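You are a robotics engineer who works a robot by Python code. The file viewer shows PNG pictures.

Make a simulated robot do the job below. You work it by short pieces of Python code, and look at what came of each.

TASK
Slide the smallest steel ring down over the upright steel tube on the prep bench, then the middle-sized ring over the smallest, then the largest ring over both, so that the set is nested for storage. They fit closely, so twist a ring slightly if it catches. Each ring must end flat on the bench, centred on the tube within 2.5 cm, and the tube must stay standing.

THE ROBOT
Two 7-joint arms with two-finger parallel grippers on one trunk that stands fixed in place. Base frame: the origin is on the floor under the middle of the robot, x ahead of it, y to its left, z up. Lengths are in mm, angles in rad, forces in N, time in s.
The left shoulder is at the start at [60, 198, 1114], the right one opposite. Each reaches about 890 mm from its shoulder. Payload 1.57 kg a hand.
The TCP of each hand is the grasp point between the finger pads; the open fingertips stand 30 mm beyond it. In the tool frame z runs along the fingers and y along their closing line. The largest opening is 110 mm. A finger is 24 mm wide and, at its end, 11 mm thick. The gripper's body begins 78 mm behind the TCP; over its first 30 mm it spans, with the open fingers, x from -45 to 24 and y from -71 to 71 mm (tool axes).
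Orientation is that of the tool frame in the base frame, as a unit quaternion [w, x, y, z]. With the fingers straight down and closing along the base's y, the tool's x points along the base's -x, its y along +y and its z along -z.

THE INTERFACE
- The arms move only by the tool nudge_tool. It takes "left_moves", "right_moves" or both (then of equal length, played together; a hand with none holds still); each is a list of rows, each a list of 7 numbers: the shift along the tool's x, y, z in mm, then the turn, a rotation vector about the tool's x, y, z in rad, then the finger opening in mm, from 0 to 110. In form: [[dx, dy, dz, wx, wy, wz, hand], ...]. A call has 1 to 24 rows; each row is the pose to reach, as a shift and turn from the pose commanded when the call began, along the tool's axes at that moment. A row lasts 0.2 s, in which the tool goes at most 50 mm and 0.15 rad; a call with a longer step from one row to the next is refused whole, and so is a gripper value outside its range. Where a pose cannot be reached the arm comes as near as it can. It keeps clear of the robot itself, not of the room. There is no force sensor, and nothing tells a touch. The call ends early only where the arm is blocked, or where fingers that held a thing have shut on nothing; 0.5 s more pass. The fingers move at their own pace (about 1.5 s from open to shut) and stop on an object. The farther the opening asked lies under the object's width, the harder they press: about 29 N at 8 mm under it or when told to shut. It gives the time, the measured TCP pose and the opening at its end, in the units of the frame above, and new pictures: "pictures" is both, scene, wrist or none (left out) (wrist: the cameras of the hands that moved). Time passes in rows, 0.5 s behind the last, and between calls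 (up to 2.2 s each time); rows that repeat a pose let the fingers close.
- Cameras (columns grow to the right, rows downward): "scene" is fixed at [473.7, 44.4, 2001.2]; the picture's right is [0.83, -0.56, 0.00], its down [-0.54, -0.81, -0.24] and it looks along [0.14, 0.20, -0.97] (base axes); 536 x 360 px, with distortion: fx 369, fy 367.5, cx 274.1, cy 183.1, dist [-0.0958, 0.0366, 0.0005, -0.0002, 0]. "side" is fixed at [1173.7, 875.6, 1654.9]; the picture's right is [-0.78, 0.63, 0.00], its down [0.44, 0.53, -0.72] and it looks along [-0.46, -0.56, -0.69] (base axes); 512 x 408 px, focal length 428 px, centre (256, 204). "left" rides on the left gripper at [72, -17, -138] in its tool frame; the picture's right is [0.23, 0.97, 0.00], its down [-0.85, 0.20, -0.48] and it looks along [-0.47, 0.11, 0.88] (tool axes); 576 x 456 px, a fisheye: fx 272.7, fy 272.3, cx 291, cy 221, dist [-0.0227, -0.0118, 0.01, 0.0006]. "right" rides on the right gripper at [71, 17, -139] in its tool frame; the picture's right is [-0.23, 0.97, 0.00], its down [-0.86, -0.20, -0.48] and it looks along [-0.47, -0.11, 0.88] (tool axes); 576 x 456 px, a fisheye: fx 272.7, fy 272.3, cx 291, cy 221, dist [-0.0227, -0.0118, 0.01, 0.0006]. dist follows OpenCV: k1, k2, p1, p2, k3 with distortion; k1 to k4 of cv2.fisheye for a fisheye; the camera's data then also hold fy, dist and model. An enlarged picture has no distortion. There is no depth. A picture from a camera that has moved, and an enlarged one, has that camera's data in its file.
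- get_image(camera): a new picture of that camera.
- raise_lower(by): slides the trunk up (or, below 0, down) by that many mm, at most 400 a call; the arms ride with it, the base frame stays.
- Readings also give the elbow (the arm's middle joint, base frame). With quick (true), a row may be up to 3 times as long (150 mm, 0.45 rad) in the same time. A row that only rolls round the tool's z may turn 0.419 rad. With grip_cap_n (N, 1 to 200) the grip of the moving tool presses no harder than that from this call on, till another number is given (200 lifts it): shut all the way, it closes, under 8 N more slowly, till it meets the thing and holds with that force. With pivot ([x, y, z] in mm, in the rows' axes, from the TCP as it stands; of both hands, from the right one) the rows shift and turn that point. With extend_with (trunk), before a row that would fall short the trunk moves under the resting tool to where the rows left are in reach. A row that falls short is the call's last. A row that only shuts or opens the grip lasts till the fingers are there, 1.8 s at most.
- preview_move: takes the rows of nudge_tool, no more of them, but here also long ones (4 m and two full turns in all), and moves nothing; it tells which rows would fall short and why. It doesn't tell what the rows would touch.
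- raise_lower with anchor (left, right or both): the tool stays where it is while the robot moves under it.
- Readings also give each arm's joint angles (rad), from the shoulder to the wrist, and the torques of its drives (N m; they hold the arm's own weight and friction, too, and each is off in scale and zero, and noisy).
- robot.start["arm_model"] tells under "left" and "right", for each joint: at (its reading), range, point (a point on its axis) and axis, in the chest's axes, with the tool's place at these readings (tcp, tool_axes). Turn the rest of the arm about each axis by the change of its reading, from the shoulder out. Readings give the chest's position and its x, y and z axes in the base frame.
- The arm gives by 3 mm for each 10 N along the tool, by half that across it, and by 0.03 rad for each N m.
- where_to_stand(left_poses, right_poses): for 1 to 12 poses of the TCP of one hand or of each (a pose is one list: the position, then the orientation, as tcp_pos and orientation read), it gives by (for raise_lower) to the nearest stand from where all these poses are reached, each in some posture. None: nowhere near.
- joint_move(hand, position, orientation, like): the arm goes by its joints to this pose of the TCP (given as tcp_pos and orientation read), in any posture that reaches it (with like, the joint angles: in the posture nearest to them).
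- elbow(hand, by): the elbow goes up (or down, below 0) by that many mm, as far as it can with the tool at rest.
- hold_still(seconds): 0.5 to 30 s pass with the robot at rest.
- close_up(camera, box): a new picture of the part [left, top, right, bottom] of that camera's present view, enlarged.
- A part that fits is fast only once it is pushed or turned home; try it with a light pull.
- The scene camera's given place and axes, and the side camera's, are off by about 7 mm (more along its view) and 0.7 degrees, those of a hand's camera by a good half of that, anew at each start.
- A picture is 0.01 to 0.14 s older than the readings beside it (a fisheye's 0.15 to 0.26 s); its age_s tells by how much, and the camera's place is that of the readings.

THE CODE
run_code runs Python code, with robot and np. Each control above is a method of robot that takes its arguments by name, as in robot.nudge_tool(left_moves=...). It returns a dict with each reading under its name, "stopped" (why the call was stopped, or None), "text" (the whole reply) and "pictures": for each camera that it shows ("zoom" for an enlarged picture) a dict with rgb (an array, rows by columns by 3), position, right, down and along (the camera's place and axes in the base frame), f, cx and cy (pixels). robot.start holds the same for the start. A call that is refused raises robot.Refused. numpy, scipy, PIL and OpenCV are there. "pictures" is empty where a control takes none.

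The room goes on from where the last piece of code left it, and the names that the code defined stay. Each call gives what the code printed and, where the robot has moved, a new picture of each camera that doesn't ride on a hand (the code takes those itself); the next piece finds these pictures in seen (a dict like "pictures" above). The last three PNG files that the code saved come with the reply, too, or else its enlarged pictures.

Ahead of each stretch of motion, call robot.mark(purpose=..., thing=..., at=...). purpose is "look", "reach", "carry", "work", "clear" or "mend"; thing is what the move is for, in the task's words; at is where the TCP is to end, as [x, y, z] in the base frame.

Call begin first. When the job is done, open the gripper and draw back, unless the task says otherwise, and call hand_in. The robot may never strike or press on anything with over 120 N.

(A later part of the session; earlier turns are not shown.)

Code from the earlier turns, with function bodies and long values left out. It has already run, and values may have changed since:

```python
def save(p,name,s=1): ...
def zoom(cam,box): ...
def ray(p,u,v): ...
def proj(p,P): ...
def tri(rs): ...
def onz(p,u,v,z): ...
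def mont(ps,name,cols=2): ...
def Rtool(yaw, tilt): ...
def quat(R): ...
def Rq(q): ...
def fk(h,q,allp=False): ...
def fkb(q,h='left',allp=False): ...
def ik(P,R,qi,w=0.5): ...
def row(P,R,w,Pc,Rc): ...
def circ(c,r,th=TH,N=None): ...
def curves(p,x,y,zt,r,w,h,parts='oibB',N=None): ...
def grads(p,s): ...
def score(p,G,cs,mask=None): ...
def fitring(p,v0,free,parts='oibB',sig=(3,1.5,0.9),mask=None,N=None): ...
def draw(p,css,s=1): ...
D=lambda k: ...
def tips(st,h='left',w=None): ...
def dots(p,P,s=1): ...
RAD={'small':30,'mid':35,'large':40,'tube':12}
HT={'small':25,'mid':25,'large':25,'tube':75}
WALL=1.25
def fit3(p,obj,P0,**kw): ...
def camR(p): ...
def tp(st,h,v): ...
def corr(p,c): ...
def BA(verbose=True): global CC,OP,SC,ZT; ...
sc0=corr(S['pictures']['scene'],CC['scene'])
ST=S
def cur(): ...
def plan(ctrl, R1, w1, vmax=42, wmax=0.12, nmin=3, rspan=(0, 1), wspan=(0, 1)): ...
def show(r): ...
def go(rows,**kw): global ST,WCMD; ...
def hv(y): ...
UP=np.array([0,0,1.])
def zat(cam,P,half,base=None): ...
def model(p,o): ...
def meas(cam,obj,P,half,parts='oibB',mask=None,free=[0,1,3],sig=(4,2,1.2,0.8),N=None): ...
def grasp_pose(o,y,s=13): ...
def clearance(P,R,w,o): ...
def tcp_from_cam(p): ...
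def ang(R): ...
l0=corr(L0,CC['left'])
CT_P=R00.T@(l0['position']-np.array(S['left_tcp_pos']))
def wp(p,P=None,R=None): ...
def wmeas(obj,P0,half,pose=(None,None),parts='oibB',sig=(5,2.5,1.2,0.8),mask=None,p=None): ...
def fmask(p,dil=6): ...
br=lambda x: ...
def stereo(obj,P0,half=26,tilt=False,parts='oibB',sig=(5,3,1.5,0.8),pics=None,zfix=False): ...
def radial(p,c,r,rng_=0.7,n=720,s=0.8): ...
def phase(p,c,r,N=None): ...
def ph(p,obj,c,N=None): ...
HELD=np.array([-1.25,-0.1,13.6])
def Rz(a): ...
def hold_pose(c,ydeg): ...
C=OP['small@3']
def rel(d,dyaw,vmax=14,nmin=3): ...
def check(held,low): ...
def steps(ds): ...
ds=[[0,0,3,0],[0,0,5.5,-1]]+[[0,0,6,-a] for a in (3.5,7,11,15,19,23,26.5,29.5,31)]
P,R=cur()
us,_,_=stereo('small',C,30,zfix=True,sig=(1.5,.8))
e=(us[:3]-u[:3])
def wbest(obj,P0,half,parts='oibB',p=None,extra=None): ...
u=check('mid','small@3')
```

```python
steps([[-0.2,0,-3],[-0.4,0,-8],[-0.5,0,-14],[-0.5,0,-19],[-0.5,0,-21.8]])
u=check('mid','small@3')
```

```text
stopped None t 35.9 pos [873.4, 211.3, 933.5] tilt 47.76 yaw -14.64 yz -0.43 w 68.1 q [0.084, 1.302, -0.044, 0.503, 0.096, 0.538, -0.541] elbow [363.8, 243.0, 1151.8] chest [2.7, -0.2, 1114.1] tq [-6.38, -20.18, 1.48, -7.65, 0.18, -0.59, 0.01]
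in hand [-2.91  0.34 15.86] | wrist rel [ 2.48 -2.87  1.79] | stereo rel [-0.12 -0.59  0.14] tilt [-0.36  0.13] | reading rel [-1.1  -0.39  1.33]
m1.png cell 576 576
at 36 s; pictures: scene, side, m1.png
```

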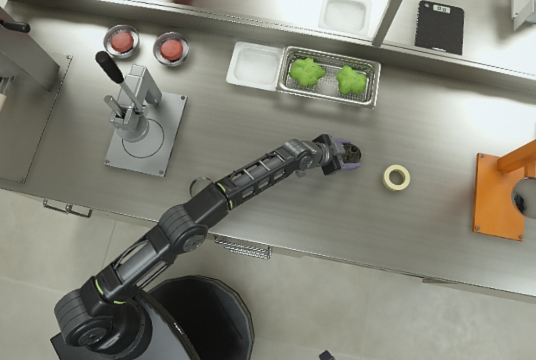

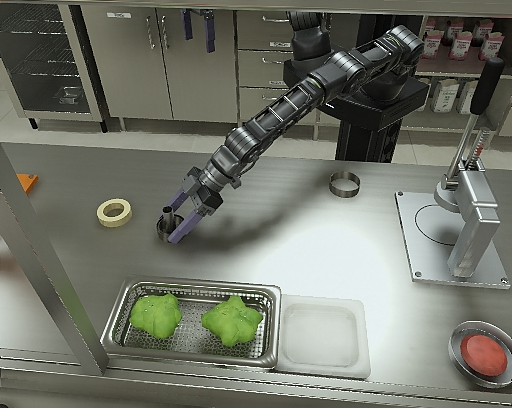

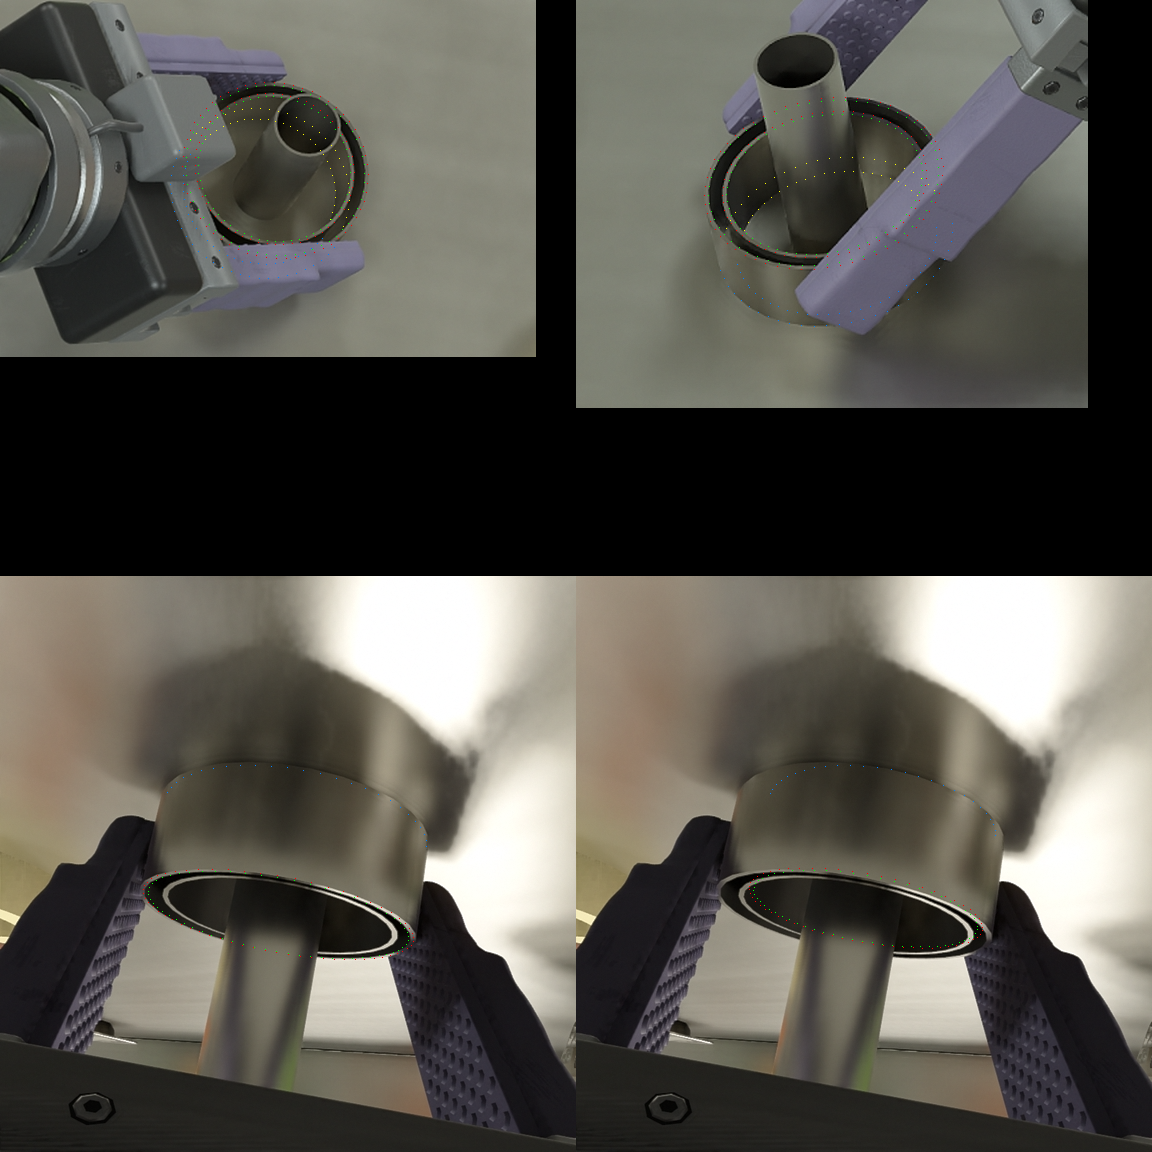

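```python
OP['mid@3']=u[:3].copy();OP['mid@3'][2]=ZT+25
a=corr(zoom('scene',[85,45,215,185]),CC['scene']);b=corr(zoom('side',[385,50,512,295]),CC['side'])
y4=np.radians(-23);G,RG=grasp_pose('large',y4,11.5);G[2]=932.2
pre=G+42*UP-14*hv(y4)
P,R=cur()
rows,poses=plan([P-110*hv(np.radians(-14.7))+105*UP,pre+[30,-12,85],pre],RG,102,vmax=42,wspan=(0,.5))
print(len(rows),robot.preview_move(left_moves=rows)['text'])
print(robot.preview_move(left_moves=rows+[row(G,RG,100,P,R)])['text'])
q=np.array(ST['left_joint angles'])
for Pp,Rp in poses+[(G,RG)]:
    q,e=ik(Pp,Rp,q);pts=fkb(q,allp=True)[2];print(Pp,'cam',Pp+Rp@CT_P,'wrist',pts[5],'elbow',pts[3],q,[round(clearance(Pp,Rp,84,o)) for o in('tube','mid@3','large')])
keys=np.array([G,G+RG@CT_P,G+RG@[0,71,-78],G+RG@[0,71,-130],pts[5],pts[5]+55*RG[:,1]])
print(keys)
mont([a['rgb'],b['rgb']],'m1.png')
print('platen',tri([ray(l0,995/2,283/2),ray(sc0,133,132)]),'lever end',tri([ray(l0,1027/2,392/2),ray(sc0,140,110)]))
```

```text
16 every row is in reach
every row is in reach
[868.06 212.73 938.54] cam [712.38 235.83 978.21] wrist [ 694.4   259.72 1101.89] elbow [ 362.99  244.49 1160.85] [ 0.09  1.26 -0.04  0.57  0.1   0.52 -0.55] [30, 7, 345]
[854.6  216.57 949.64] cam [699.03 240.45 989.27] wrist [ 681.15  264.4  1112.96] elbow [ 354.02  256.55 1193.39] [ 0.09  1.15 -0.03  0.75  0.1   0.45 -0.57] [30, 9, 333]
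[831.84 223.56 964.81] cam [ 676.45  248.67 1004.4 ] wrist [ 658.71  272.73 1128.09] elbow [ 337.65  272.69 1230.35] [ 0.11  1.01 -0.    0.96  0.1   0.38 -0.6 ] [37, 26, 314]
[799.1  234.28 981.69] cam [ 643.97  261.07 1021.22] wrist [ 626.44  285.26 1144.91] elbow [ 312.57  292.62 1267.26] [ 0.15  0.85  0.04  1.18  0.11  0.32 -0.65] [61, 58, 287]
[762.28 246.92 996.17] cam [ 607.45  275.51 1035.63] wrist [ 590.14  299.85 1159.32] elbow [ 282.84  312.58 1296.94] [ 0.21  0.71  0.1   1.38  0.11  0.27 -0.7 ] [96, 94, 258]
[ 724.6   260.27 1007.47] cam [ 570.1   290.66 1046.87] wrist [ 553.02  315.14 1170.57] elbow [ 251.06  330.78 1319.27] [ 0.31  0.58  0.17  1.55  0.13  0.24 -0.77] [135, 131, 230]
[ 686.39  274.12 1016.07] cam [ 532.24  306.31 1055.4 ] wrist [ 515.39  330.93 1179.11] elbow [ 217.67  346.59 1336.15] [ 0.44  0.47  0.27  1.7   0.17  0.23 -0.85] [175, 169, 204]
[ 647.84  288.33 1022.19] cam [ 494.06  322.32 1061.46] wrist [ 477.44  347.08 1185.17] elbow [ 183.28  358.69 1349.12] [ 0.62  0.37  0.41  1.83  0.24  0.22 -0.98] [216, 208, 180]
[ 609.08  302.82 1025.87] cam [ 455.69  338.6  1065.06] wrist [ 439.31  363.49 1188.79] elbow [ 149.21  364.54 1360.21] [ 0.85  0.28  0.59  1.95  0.38  0.24 -1.16] [256, 246, 156]
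[ 570.24  317.51 1026.93] cam [ 417.26  355.07 1066.06] wrist [ 401.12  380.11 1189.8 ] elbow [ 119.28  358.12 1373.17] [ 1.09  0.18  0.74  2.06  0.63  0.28 -1.45] [297, 285, 130]
[ 531.49  332.32 1024.92] cam [ 378.94  371.66 1064.  ] wrist [ 363.04  396.84 1187.75] elbow [  99.5   336.57 1388.89] [ 1.21  0.07  0.74  2.15  0.91  0.39 -1.75] [337, 323, 102]
[ 493.16  347.1  1018.84] cam [ 341.06  388.21 1057.86] wrist [ 325.41  413.53 1181.62] elbow [  87.43  316.48 1399.55] [ 1.26 -0.02  0.66  2.23  1.05  0.51 -1.95] [377, 361, 75]
[ 459.3   360.27 1007.71] cam [ 307.64  403.   1046.67] wrist [ 292.2   428.44 1170.44] elbow [  81.51  307.12 1403.76] [ 1.31 -0.07  0.59  2.29  1.11  0.6  -2.09] [411, 394, 56]
[437.06 368.99 993.61] cam [ 285.73  412.91 1032.53] wrist [ 270.45  438.43 1156.3 ] elbow [  80.37  309.59 1402.9 ] [ 1.34 -0.07  0.54  2.33  1.13  0.64 -2.2 ] [434, 414, 41]
[426.42 373.19 980.54] cam [ 275.3   417.85 1019.44] wrist [ 260.12  443.43 1143.21] elbow [  81.31  317.61 1399.6 ] [ 1.36 -0.04  0.52  2.34  1.15  0.65 -2.27] [445, 424, 28]
[423.56 374.34 974.2 ] cam [ 272.52  419.29 1013.09] wrist [ 257.38  444.89 1136.86] elbow [  82.13  322.62 1397.39] [ 1.37 -0.02  0.52  2.35  1.16  0.65 -2.3 ] [448, 426, 21]
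[436.44 368.87 932.2 ] cam [285.41 413.82 971.09] wrist [ 270.27  439.43 1094.86] elbow [  94.13  366.17 1372.61] [ 1.35  0.14  0.53  2.33  1.27  0.52 -2.47] [434, 410, 2]
[[ 436.44  368.87  932.2 ]
 [ 285.41  413.82  971.09]
 [ 410.83  456.87  984.39]
 [ 375.26  471.97 1019.19]
 [ 270.27  439.43 1094.86]
 [ 291.76  490.06 1094.86]]
m1.png cell 536 408
platen (array([ 376.06,  580.64, 1038.13]), [np.float64(4.906358206143915), np.float64(4.906358206143947)]) lever end (array([ 424.09,  611.97, 1066.19]), [np.float64(2.786692397462876), np.float64(2.786692397462939)])
at 36 s; pictures: scene, side, m1.png
```

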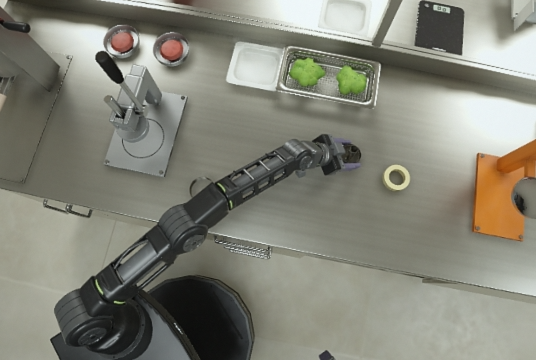

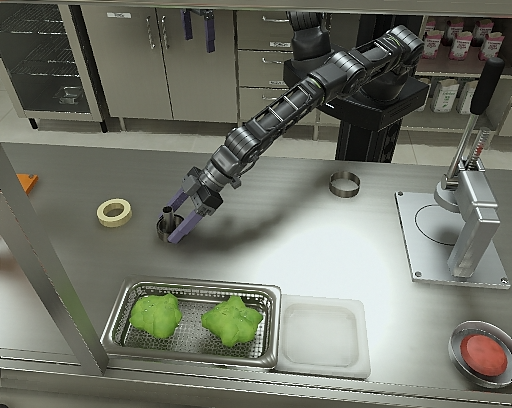

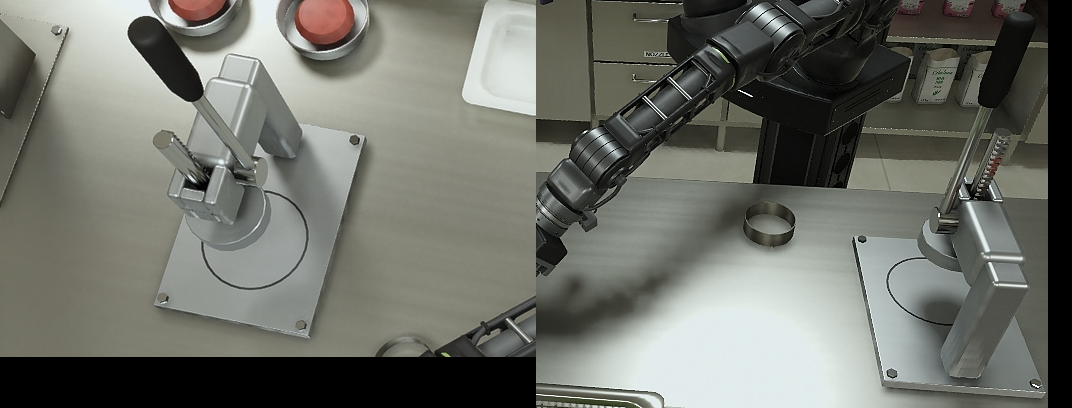

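```python
P,R=cur()
robot.mark(purpose='clear',thing='middle-sized ring',at=[float(x) for x in P+[-70,22,48]])
go([[0,0,0,0,0,0,84]],grip_cap_n=200)
u,ims,_=stereo('mid',OP['mid@3'],32,tilt=True,sig=(1.5,1.2,.8),parts='oib');print('released',u)
assert np.linalg.norm(u[:3]-OP['mid@3'])<2
P,R=cur()
rows,poses=plan([P-110*hv(np.radians(-14.7))+105*UP,pre+[30,-12,85],pre],RG,102,vmax=42,wspan=(0,.5))
robot.mark(purpose='reach',thing='largest ring',at=[float(x) for x in G])
go(rows);print(pre)
u,ims,pn=stereo('mid',OP['mid@3'],24,tilt=True,sig=(1.5,1.2,.8),parts='oib');us,_,_=stereo('small',C,24,pics=pn,sig=(1.2,.8),parts='oi');ul,iml,picsA=stereo('large',OP['large'],26,sig=(2,1.2,.8));print(u,us,ul)
print('mid',[phase(x,u[:3],35-WALL,32) for x in pn],'small',[phase(x,us[:3],30-WALL,32) for x in pn],'large',[ph(x,'large',ul[:3],32) for x in picsA])
v,im,pw=wbest('large',OP['large'],75);print(v,phase(wp(pw),v,40*.998-WALL,32))
mont(ims+iml+[im],'m1.png',3)
```

```text
stopped None t 36.9 pos [874.6, 211.4, 932.2] tilt 47.76 yaw -14.64 yz -0.43 w 84.4 q [0.086, 1.299, -0.044, 0.511, 0.096, 0.534, -0.545] elbow [363.7, 238.9, 1150.0] chest [2.8, -0.1, 1114.0] tq [-7.42, -21.07, 1.77, -8.87, 0.36, -0.71, 0.02]
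released [884.79 208.16 923.99   0.18   0.22]
stopped None t 41.2 pos [422.1, 373.5, 975.5] tilt 47.98 yaw -22.67 yz 0.12 w 102.2 q [1.552, -0.044, 0.695, 2.356, 1.178, 0.656, -2.313] elbow [82.1, 317.3, 1401.1] chest [1.0, 0.1, 1113.2] tq [-2.13, -7.52, 1.89, -5.84, 0.53, 0.64, -0.01]
[423.56 374.34 974.2 ]
[884.74 208.09 924.02   0.25   0.07] [885.   208.83 924.06   0.     0.  ] [446.96 364.28 924.21   0.     0.  ]
mid [(32, np.float64(0.069), np.float64(0.02)), (32, np.float64(0.069), np.float64(0.19))] small [(32, np.float64(0.05), np.float64(9.9)), (32, np.float64(0.047), np.float64(10.09))] large [(32, np.float64(0.069), np.float64(8.04)), (32, np.float64(0.028), np.float64(8.58))]
[446.47 362.78 925.73] (32, np.float64(0.058), np.float64(8.12))
m1.png cell 576 576
at 41 s; pictures: scene, side, m1.png
```

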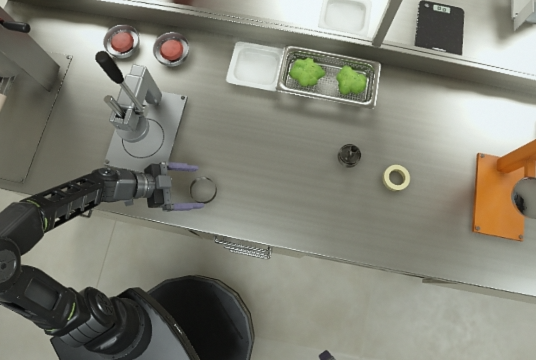

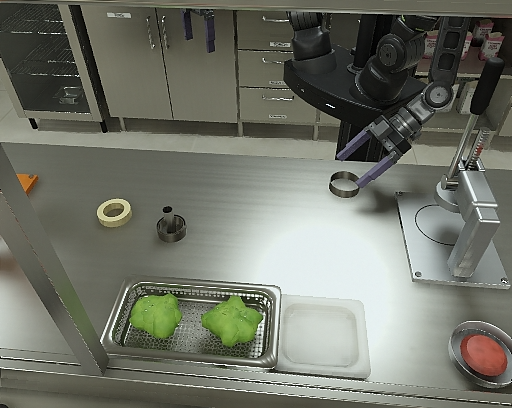

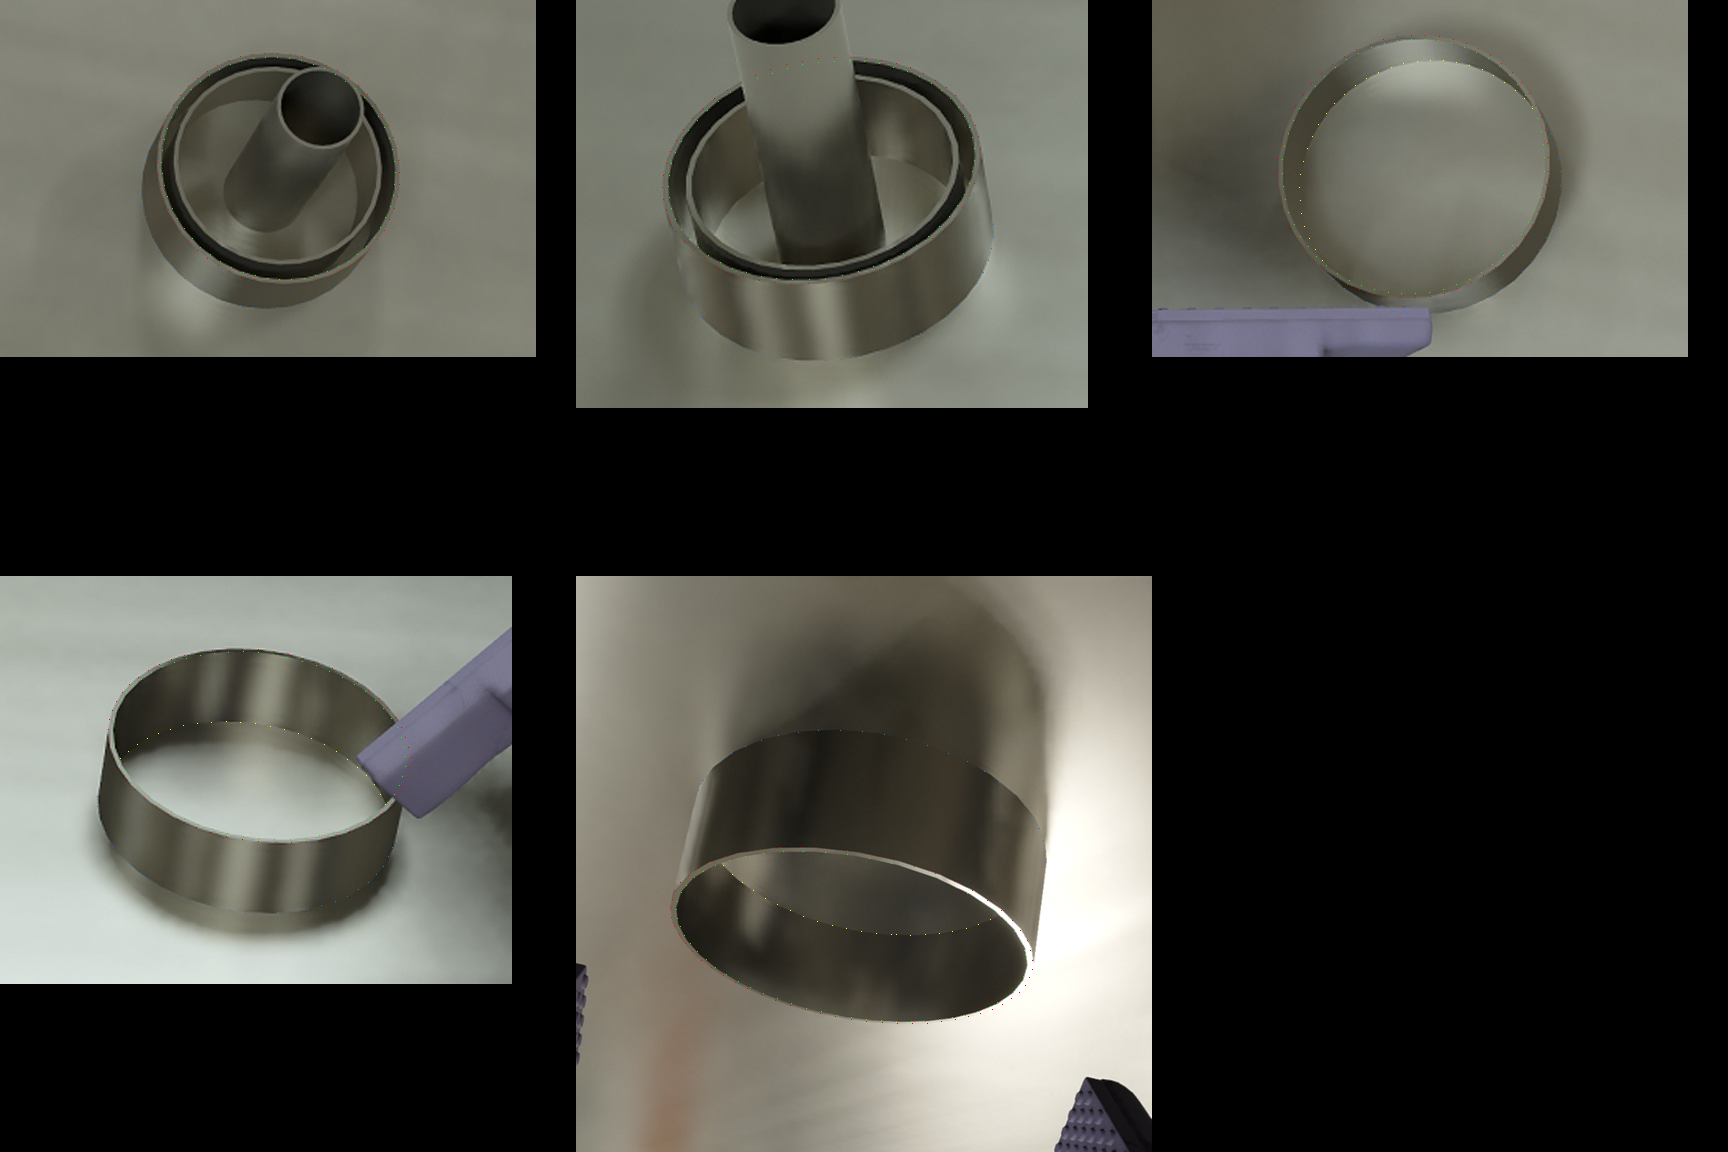

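```python
OP['mid@3']=u[:3].copy()
G=v-RG@np.array([-1.6,0,13.5]);print(G)
rows,_=plan([G+14*UP-4*hv(y4),G],RG,98,vmax=14,nmin=4)
robot.mark(purpose='reach',thing='largest ring',at=[float(x) for x in G])
go(rows)
ul,iml,picsA=stereo('large',OP['large'],24,sig=(2,1.2,.8));print(ul)
assert np.linalg.norm(ul[:3]-OP['large'])<1
def phases(obj,c):
    out=[ph(corr(zat('scene',c-5*UP,h),CC['scene']),obj,c,32)[2] for h in (22,23,24,25)]
    v,im,pw=wbest(obj,c,85);return out,phase(wp(pw),v,RAD[obj]*.998-WALL,32)
print(phases('large',ul[:3]))
go([[0,0,0,0,0,0,0]],grip_cap_n=6)
ul,iml,picsB=stereo('large',OP['large'],26,sig=(4,2,1.2,.8),tilt=True);print(ul)
print(phases('large',ul[:3]))
v,im,_=wbest('large',ul[:3],100);P,R=cur();print(v,R.T@(v-P))
mont(iml+[im],'m1.png',3)
```

```text
[436.25 367.12 933.57]
stopped None t 42.5 pos [438.8, 365.9, 931.2] tilt 47.96 yaw -23.39 yz -0.08 w 99.5 q [1.508, 0.161, 0.707, 2.337, 1.239, 0.494, -2.459] elbow [88.0, 370.3, 1370.2] chest [1.1, 0.3, 1113.2] tq [-1.66, -9.78, 2.99, -3.91, 0.41, 0.75, -0.04]
[446.93 364.29 924.12   0.     0.  ]
([np.float64(8.12), np.float64(8.11), np.float64(7.99), np.float64(8.05)], (32, np.float64(0.055), np.float64(8.09)))
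stopped None t 45.1 pos [437.8, 366.8, 931.5] tilt 47.96 yaw -23.39 yz -0.08 w 69.2 q [1.508, 0.161, 0.703, 2.335, 1.236, 0.496, -2.454] elbow [88.0, 370.3, 1370.2] chest [1.1, 0.2, 1113.2] tq [-1.95, -9.07, 2.75, -4.49, 0.4, 0.85, 0.02]
[444.99 364.11 924.32  -0.18  -0.03]
([np.float64(2.88), np.float64(2.64), np.float64(2.62), np.float64(2.83)], (32, np.float64(0.042), np.float64(2.92)))
[445.72 363.3  924.99] [-0.96 -0.06 10.79]
m1.png cell 576 576
at 45 s; pictures: scene, side, m1.png
```

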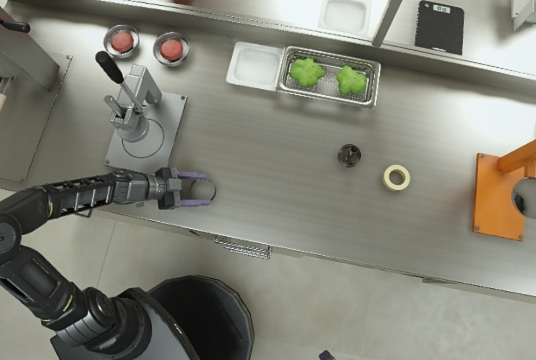

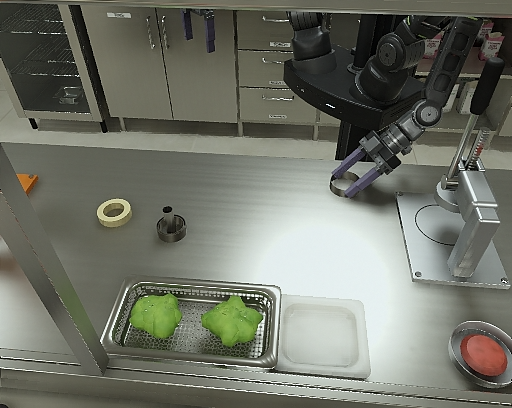

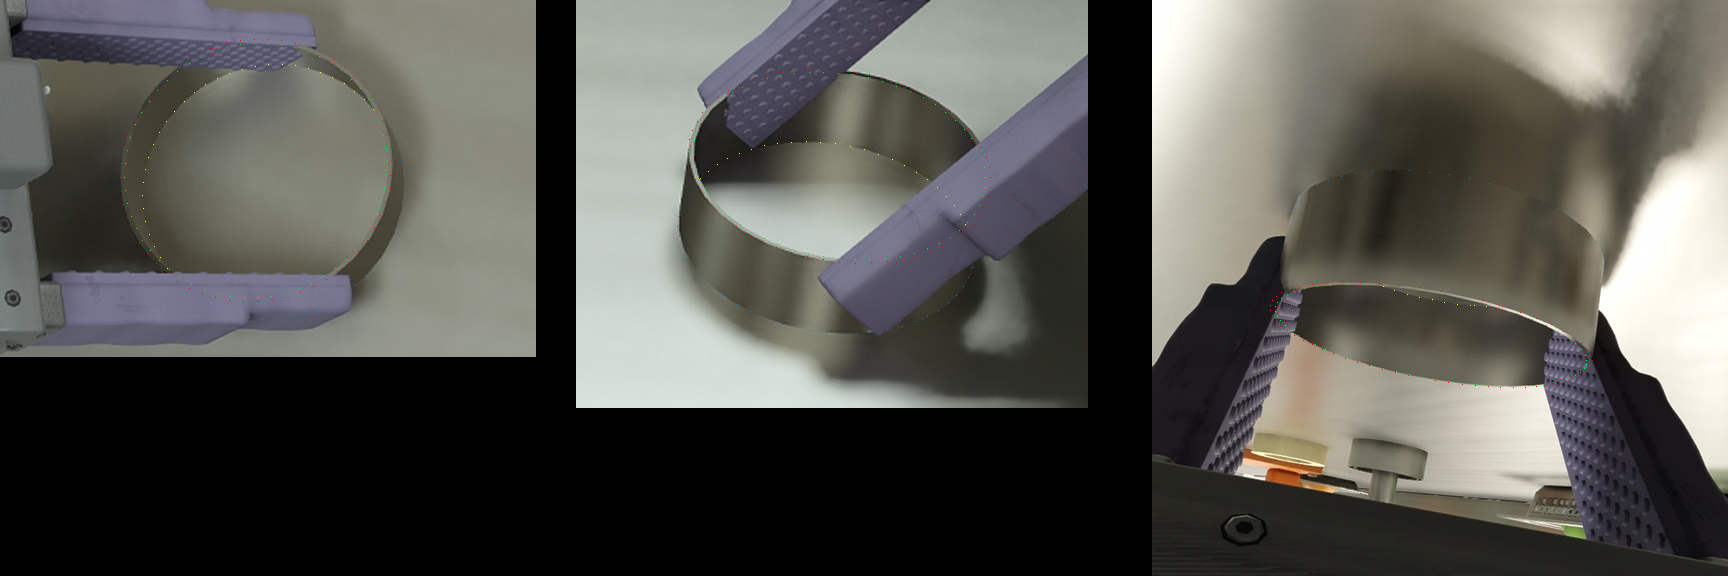

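```python
P,R=cur();HELD=np.array([-0.96,-0.06,10.8]);RH=R.copy();YH=np.radians(-23.4)
C=OP['mid@3']
over,R2=hold_pose(C+97*UP,2.7)
dxy=np.r_[(over-P)[:2],0]
rows,poses=plan([P+120*UP+0.03*dxy,P+125*UP+0.3*dxy,over+25*UP-0.12*dxy,over],R2,0,vmax=38)
for Pp,Rp in poses: print(Pp+Rp@HELD-25*UP,round(np.linalg.norm((Pp+Rp@HELD-OP['tube'])[:2]),1))
assert all((Pp+Rp@HELD)[2]-25>990 or np.linalg.norm((Pp+Rp@HELD-OP['tube'])[:2])>100 for Pp,Rp in poses)
pv=robot.preview_move(left_moves=rows)['text'];print(pv);assert 'every row' in pv
robot.mark(purpose='carry',thing='largest ring',at=[float(x) for x in over-97*UP])
go(rows);print(over)
u=check('large','mid@3')
```

```text
[446.54 363.05 906.13] 465.9
[449.47 362.11 920.31] 462.8
[457.49 359.38 941.45] 454.4
[475.58 353.07 965.79] 435.2
[504.75 342.78 986.03] 404.3
[537.81 331.08 998.79] 369.2
[ 572.2   318.9  1006.74] 332.7
[ 607.08  306.54 1011.64] 295.7
[ 642.17  294.11 1014.47] 258.5
[ 677.32  281.65 1015.79] 221.2
[ 712.49  269.18 1015.89] 183.9
[ 747.64  256.72 1014.95] 146.6
[ 782.74  244.27 1012.97] 109.3
[ 817.41  231.97 1009.85] 72.6
[ 846.09  221.8  1005.98] 42.1
[ 866.82  214.44 1001.88] 20.1
[879.63 209.9  998.13] 6.5
[884.74 208.09 996.02] 1.1
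every row is in reach
stopped None t 50.2 pos [874.6, 208.8, 1030.1] tilt 48.05 yaw 2.67 yz 0.07 w 69.1 q [-0.108, 1.155, -0.229, 0.581, -0.258, 0.583, 0.152] elbow [354.5, 205.8, 1211.5] chest [2.0, -0.5, 1113.3] tq [-6.72, -20.14, 1.07, -9.32, 0.03, -0.91, -0.03]
[ 876.08  207.75 1027.54]
in hand [-0.58 -0.21 10.36] | wrist rel [ -3.65   1.18 102.04] | stereo rel [-0.47  1.72 98.63] tilt [0.21 0.07] | reading rel [-1.47  1.06 99.57]
m1.png cell 576 576
at 50 s; pictures: scene, side, m1.png
```

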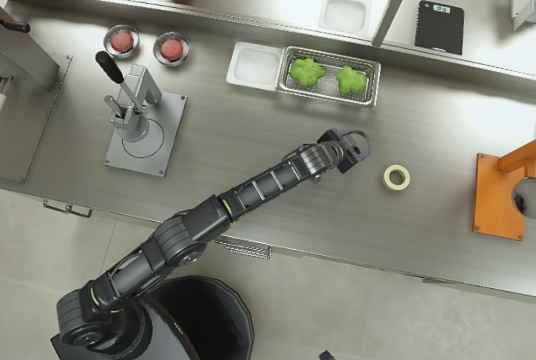

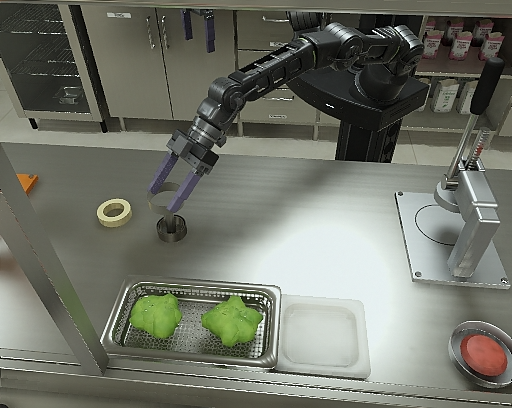

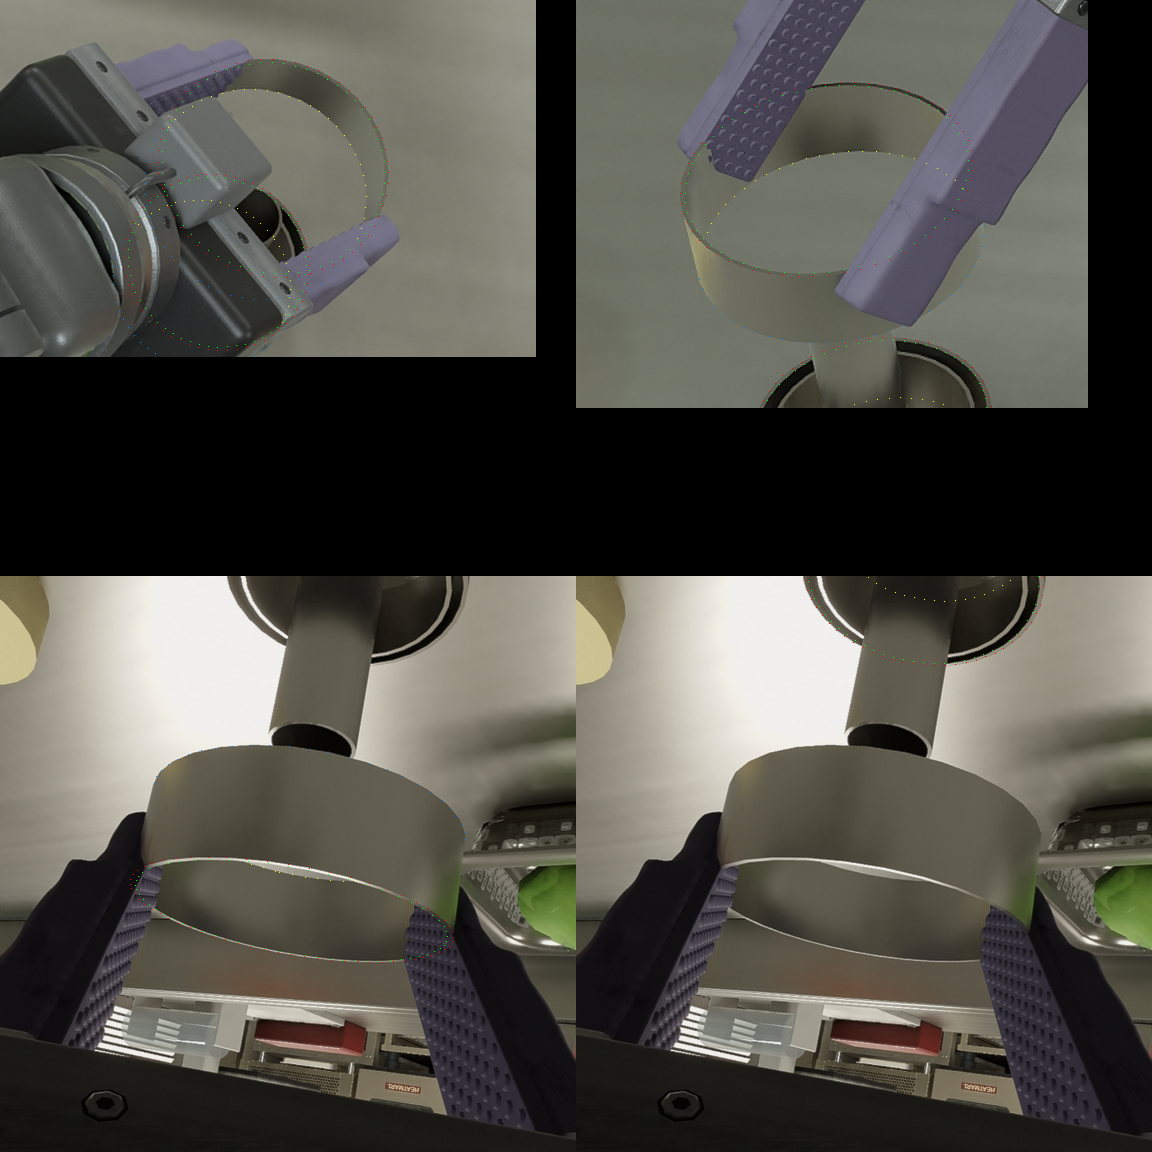

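```python
e=C-u[:3]
rel([e[0],e[1],e[2]+29.5],0)
u=check('large','mid@3')
e=C-u[:3]
assert np.linalg.norm(e[:2])<3 and 27<-e[2]<32
h=-e[2]-25
steps([[e[0]*.8,e[1]*.8,-h*.3],[e[0],e[1],-h*.7],[e[0],e[1],-h-1.3],[e[0],e[1],-h-3.5]])
u=check('large','mid@3')
```

```text
stopped None t 52.1 pos [874.5, 207.1, 959.5] tilt 48.05 yaw 2.67 yz 0.07 w 69.1 q [-0.091, 1.225, -0.255, 0.656, -0.267, 0.436, 0.192] elbow [362.7, 204.1, 1186.4] chest [2.1, -0.5, 1113.3] tq [-7.85, -20.3, 0.71, -9.44, -0.02, -0.93, 0.03]
in hand [-0.73 -0.17 10.77] | wrist rel [-0.9  -0.27 25.75] | stereo rel [-0.32 -0.59 27.19] tilt [ 0.04 -0.13] | reading rel [-1.57 -0.64 28.97]
m1.png cell 576 576
stopped None t 53.2 pos [874.0, 206.6, 954.4] tilt 48.05 yaw 2.67 yz 0.07 w 69.1 q [-0.086, 1.232, -0.255, 0.658, -0.265, 0.428, 0.192] elbow [363.0, 203.7, 1185.5] chest [2.1, -0.4, 1113.3] tq [-7.62, -21.01, 0.81, -8.62, 0.01, -1.06, -0.03]
in hand [-0.66 -0.13 10.6 ] | wrist rel [ 0.26 -0.09 23.04] | stereo rel [-0.39  0.62 21.8 ] tilt [ 0.05 -0.2 ] | reading rel [-2.07 -1.14 23.87]
m1.png cell 576 576
at 53 s; pictures: scene, side, m1.png
```

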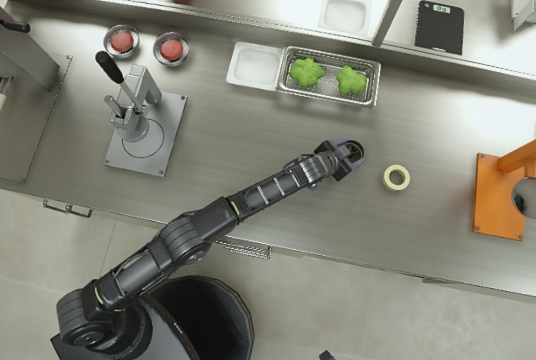

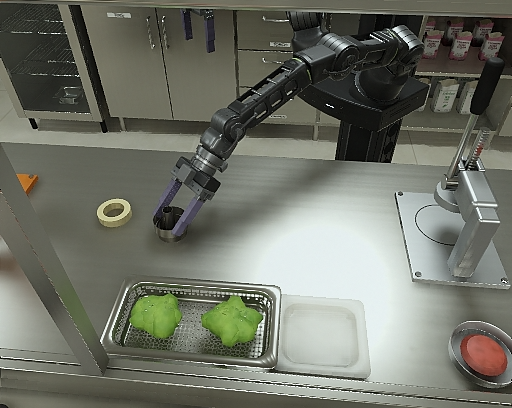

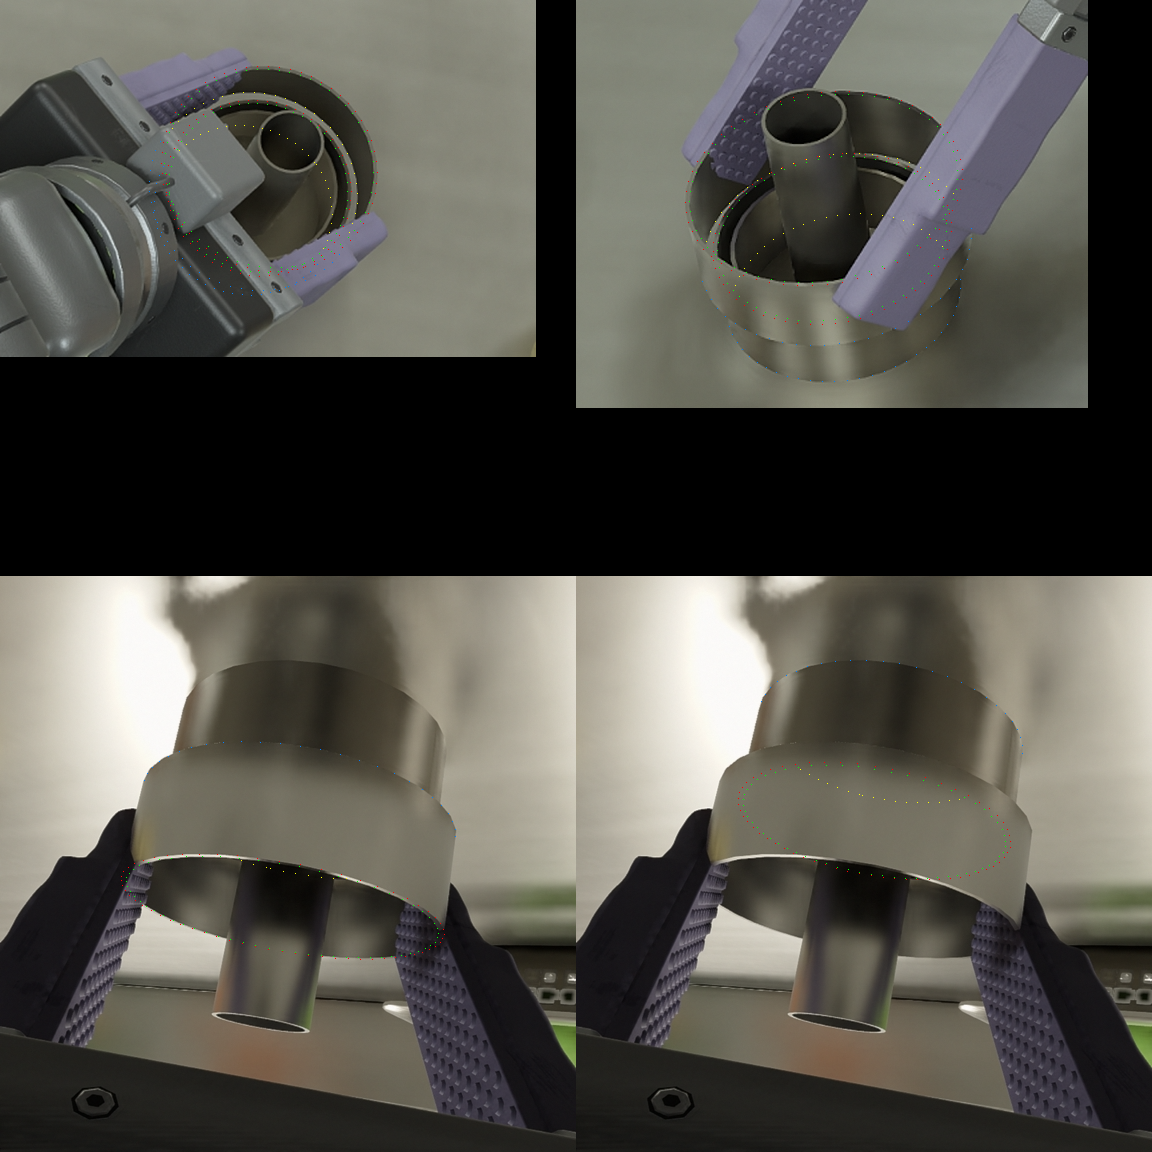

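```python
steps([[0.1,-0.1,-3],[0.2,-0.3,-8],[0.2,-0.3,-14],[0.2,-0.3,-19],[0.2,-0.3,-22]])
u=check('large','mid@3')
```

```text
stopped None t 54.6 pos [875.7, 207.3, 931.1] tilt 48.05 yaw 2.67 yz 0.07 w 69.1 q [-0.077, 1.269, -0.262, 0.651, -0.267, 0.396, 0.201] elbow [363.5, 203.7, 1175.0] chest [2.1, -0.5, 1113.3] tq [-7.72, -21.12, 0.25, -8.77, -0.08, -1.02, -0.01]
in hand [-0.78 -0.05 10.95] | wrist rel [-0.24 -0.38  5.48] | stereo rel [-0.26 -0.53 -0.19] tilt [ 0.2  -0.16] | reading rel [-0.37 -0.44  0.57]
m1.png cell 576 576
at 55 s; pictures: scene, side, m1.png
```

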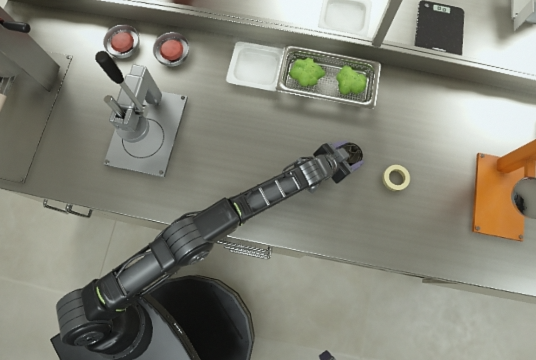

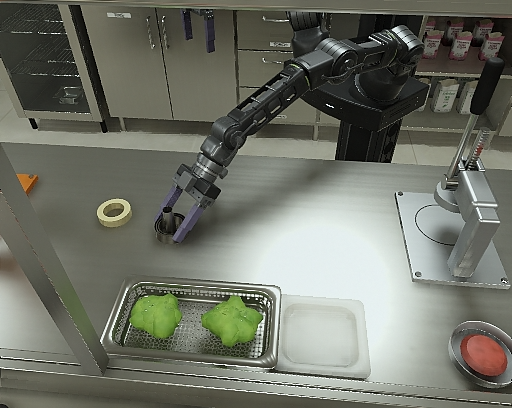

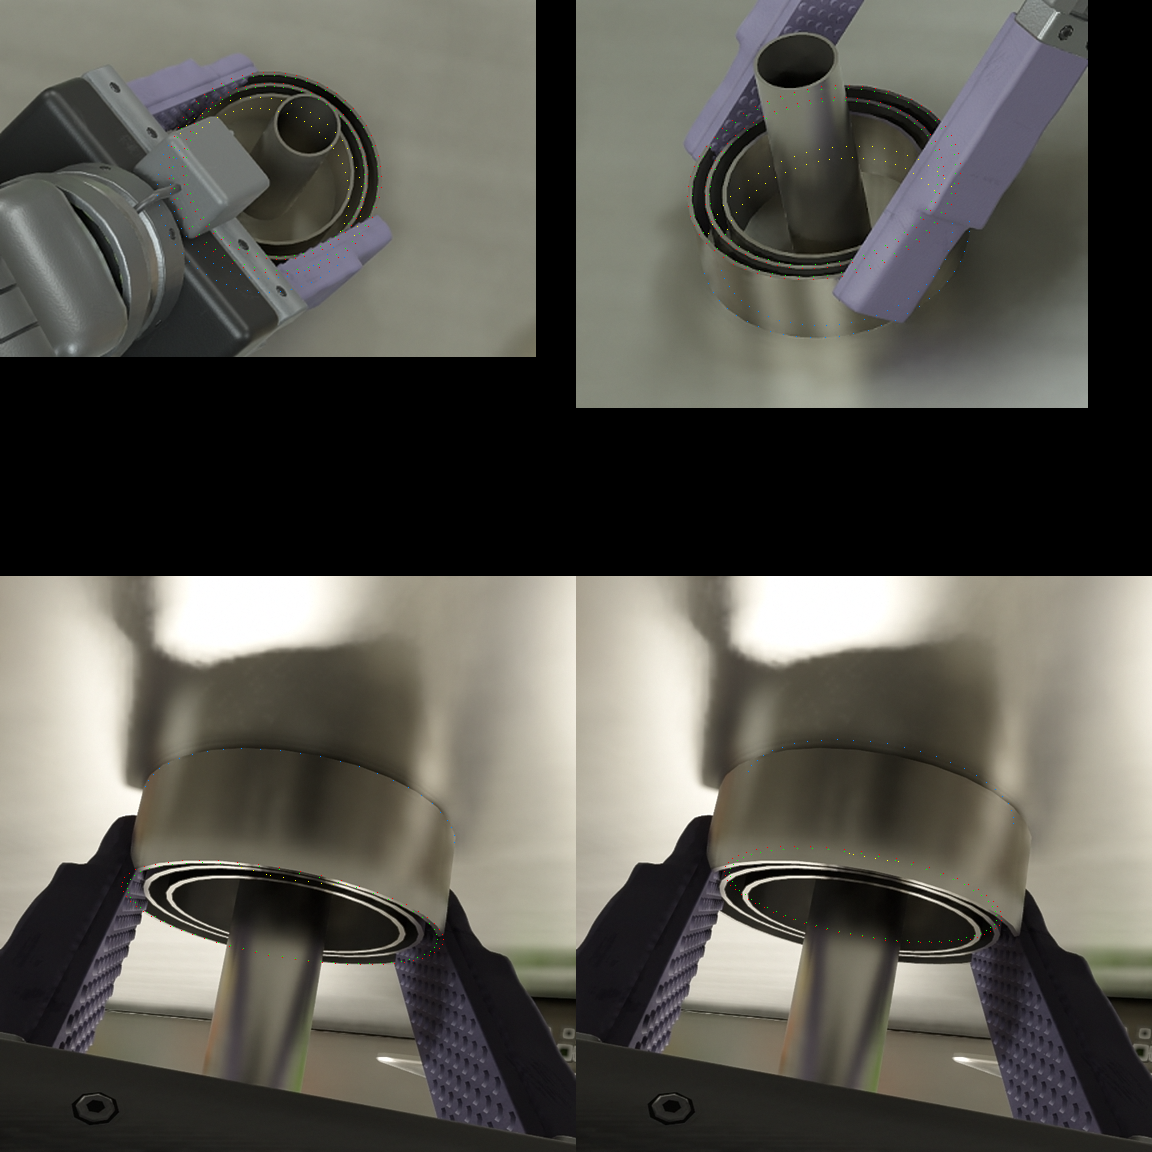

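```python
OP['large@3']=np.r_[u[:2],ZT+25]
P,R=cur();end=P-150*hv(np.radians(2.7))+140*UP
robot.mark(purpose='clear',thing='largest ring',at=[float(x) for x in end])
go([[0,0,0,0,0,0,96]],grip_cap_n=200)
u,_,_=stereo('large',OP['large@3'],32,sig=(1.5,1.2,.8),parts='oib');print('released',u)
assert np.linalg.norm(u[:3]-OP['large@3'])<2 and ST['left_width']>92
rows,_=plan([end],R,110,vmax=40,wspan=(0,.5));go(rows)
ut,_,pn=stereo('tube',OP['tube'],32,sig=(1.2,.8),parts='oi');print('tube',ut[:3],'moved',ut[:3]-OP['tube'])
for o in('small','mid','large'):
    uu,_,_=stereo(o,OP[o+'@3'],pics=pn,tilt=True,sig=(1.2,1,.8),parts='oi')
    print(o,'off axis %.1f'%np.linalg.norm(uu[:2]-ut[:2]),'bottom over bench %.1f'%(uu[2]-25-ZT),'tilt',uu[3:])
pw=zat('left',OP['large@3']+10*UP,50)
mont([pn[0]['rgb'],pn[1]['rgb'],pw['rgb'][::-1,::-1]],'m1.png',3)
```

```text
stopped None t 55.5 pos [875.8, 206.8, 931.1] tilt 47.95 yaw 2.67 yz 0.07 w 95.7 q [-0.077, 1.272, -0.26, 0.646, -0.267, 0.4, 0.201] elbow [361.5, 204.6, 1171.7] chest [2.0, -0.5, 1113.3] tq [-7.91, -20.25, 0.48, -8.83, -0.05, -0.91, -0.01]
released [884.7  207.31 923.9    0.     0.  ]
stopped None t 57.5 pos [723.8, 199.6, 1073.0] tilt 47.89 yaw 2.58 yz -0.39 w 109.9 q [-0.546, 0.565, -0.597, 1.618, -0.363, 0.223, 0.372] elbow [235.0, 207.3, 1370.4] chest [1.5, -0.5, 1113.3] tq [-4.94, -12.04, 0.69, -8.93, 0.06, -0.78, -0.04]
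tube [885.93 207.9  974.15] moved [0.08 0.02 0.2 ]
small off axis 1.3 bottom over bench -0.0 tilt [-0.16 -0.11]
mid off axis 1.2 bottom over bench 0.0 tilt [-0.04  0.04]
large off axis 1.3 bottom over bench -0.0 tilt [0.1  0.11]
m1.png cell 576 576
at 57 s; pictures: scene, side, m1.png
```

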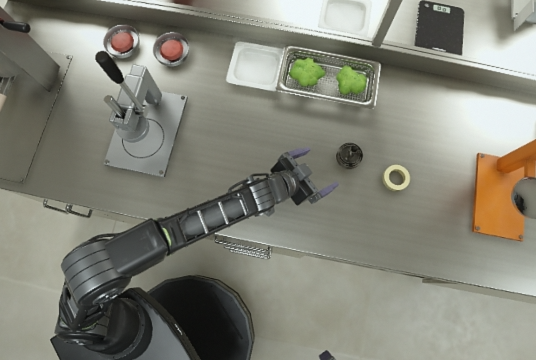

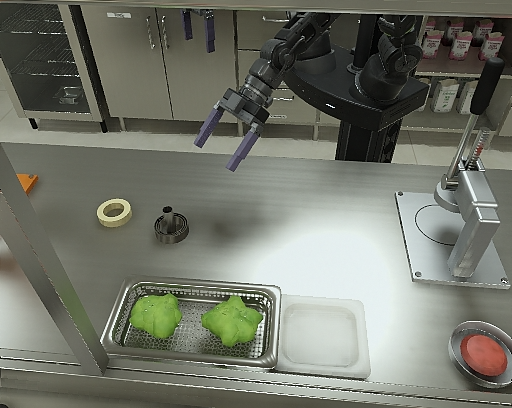

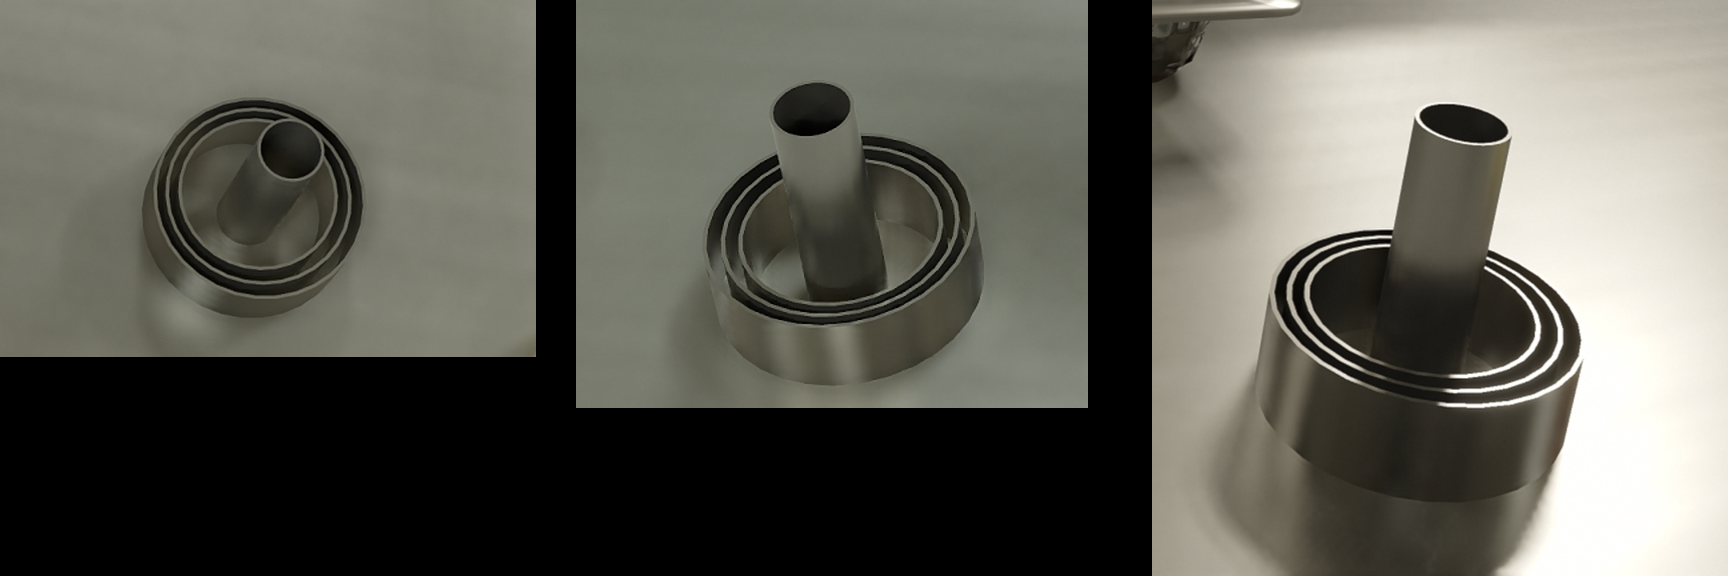

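Request:
hand_in()

```text
Handed in.
```

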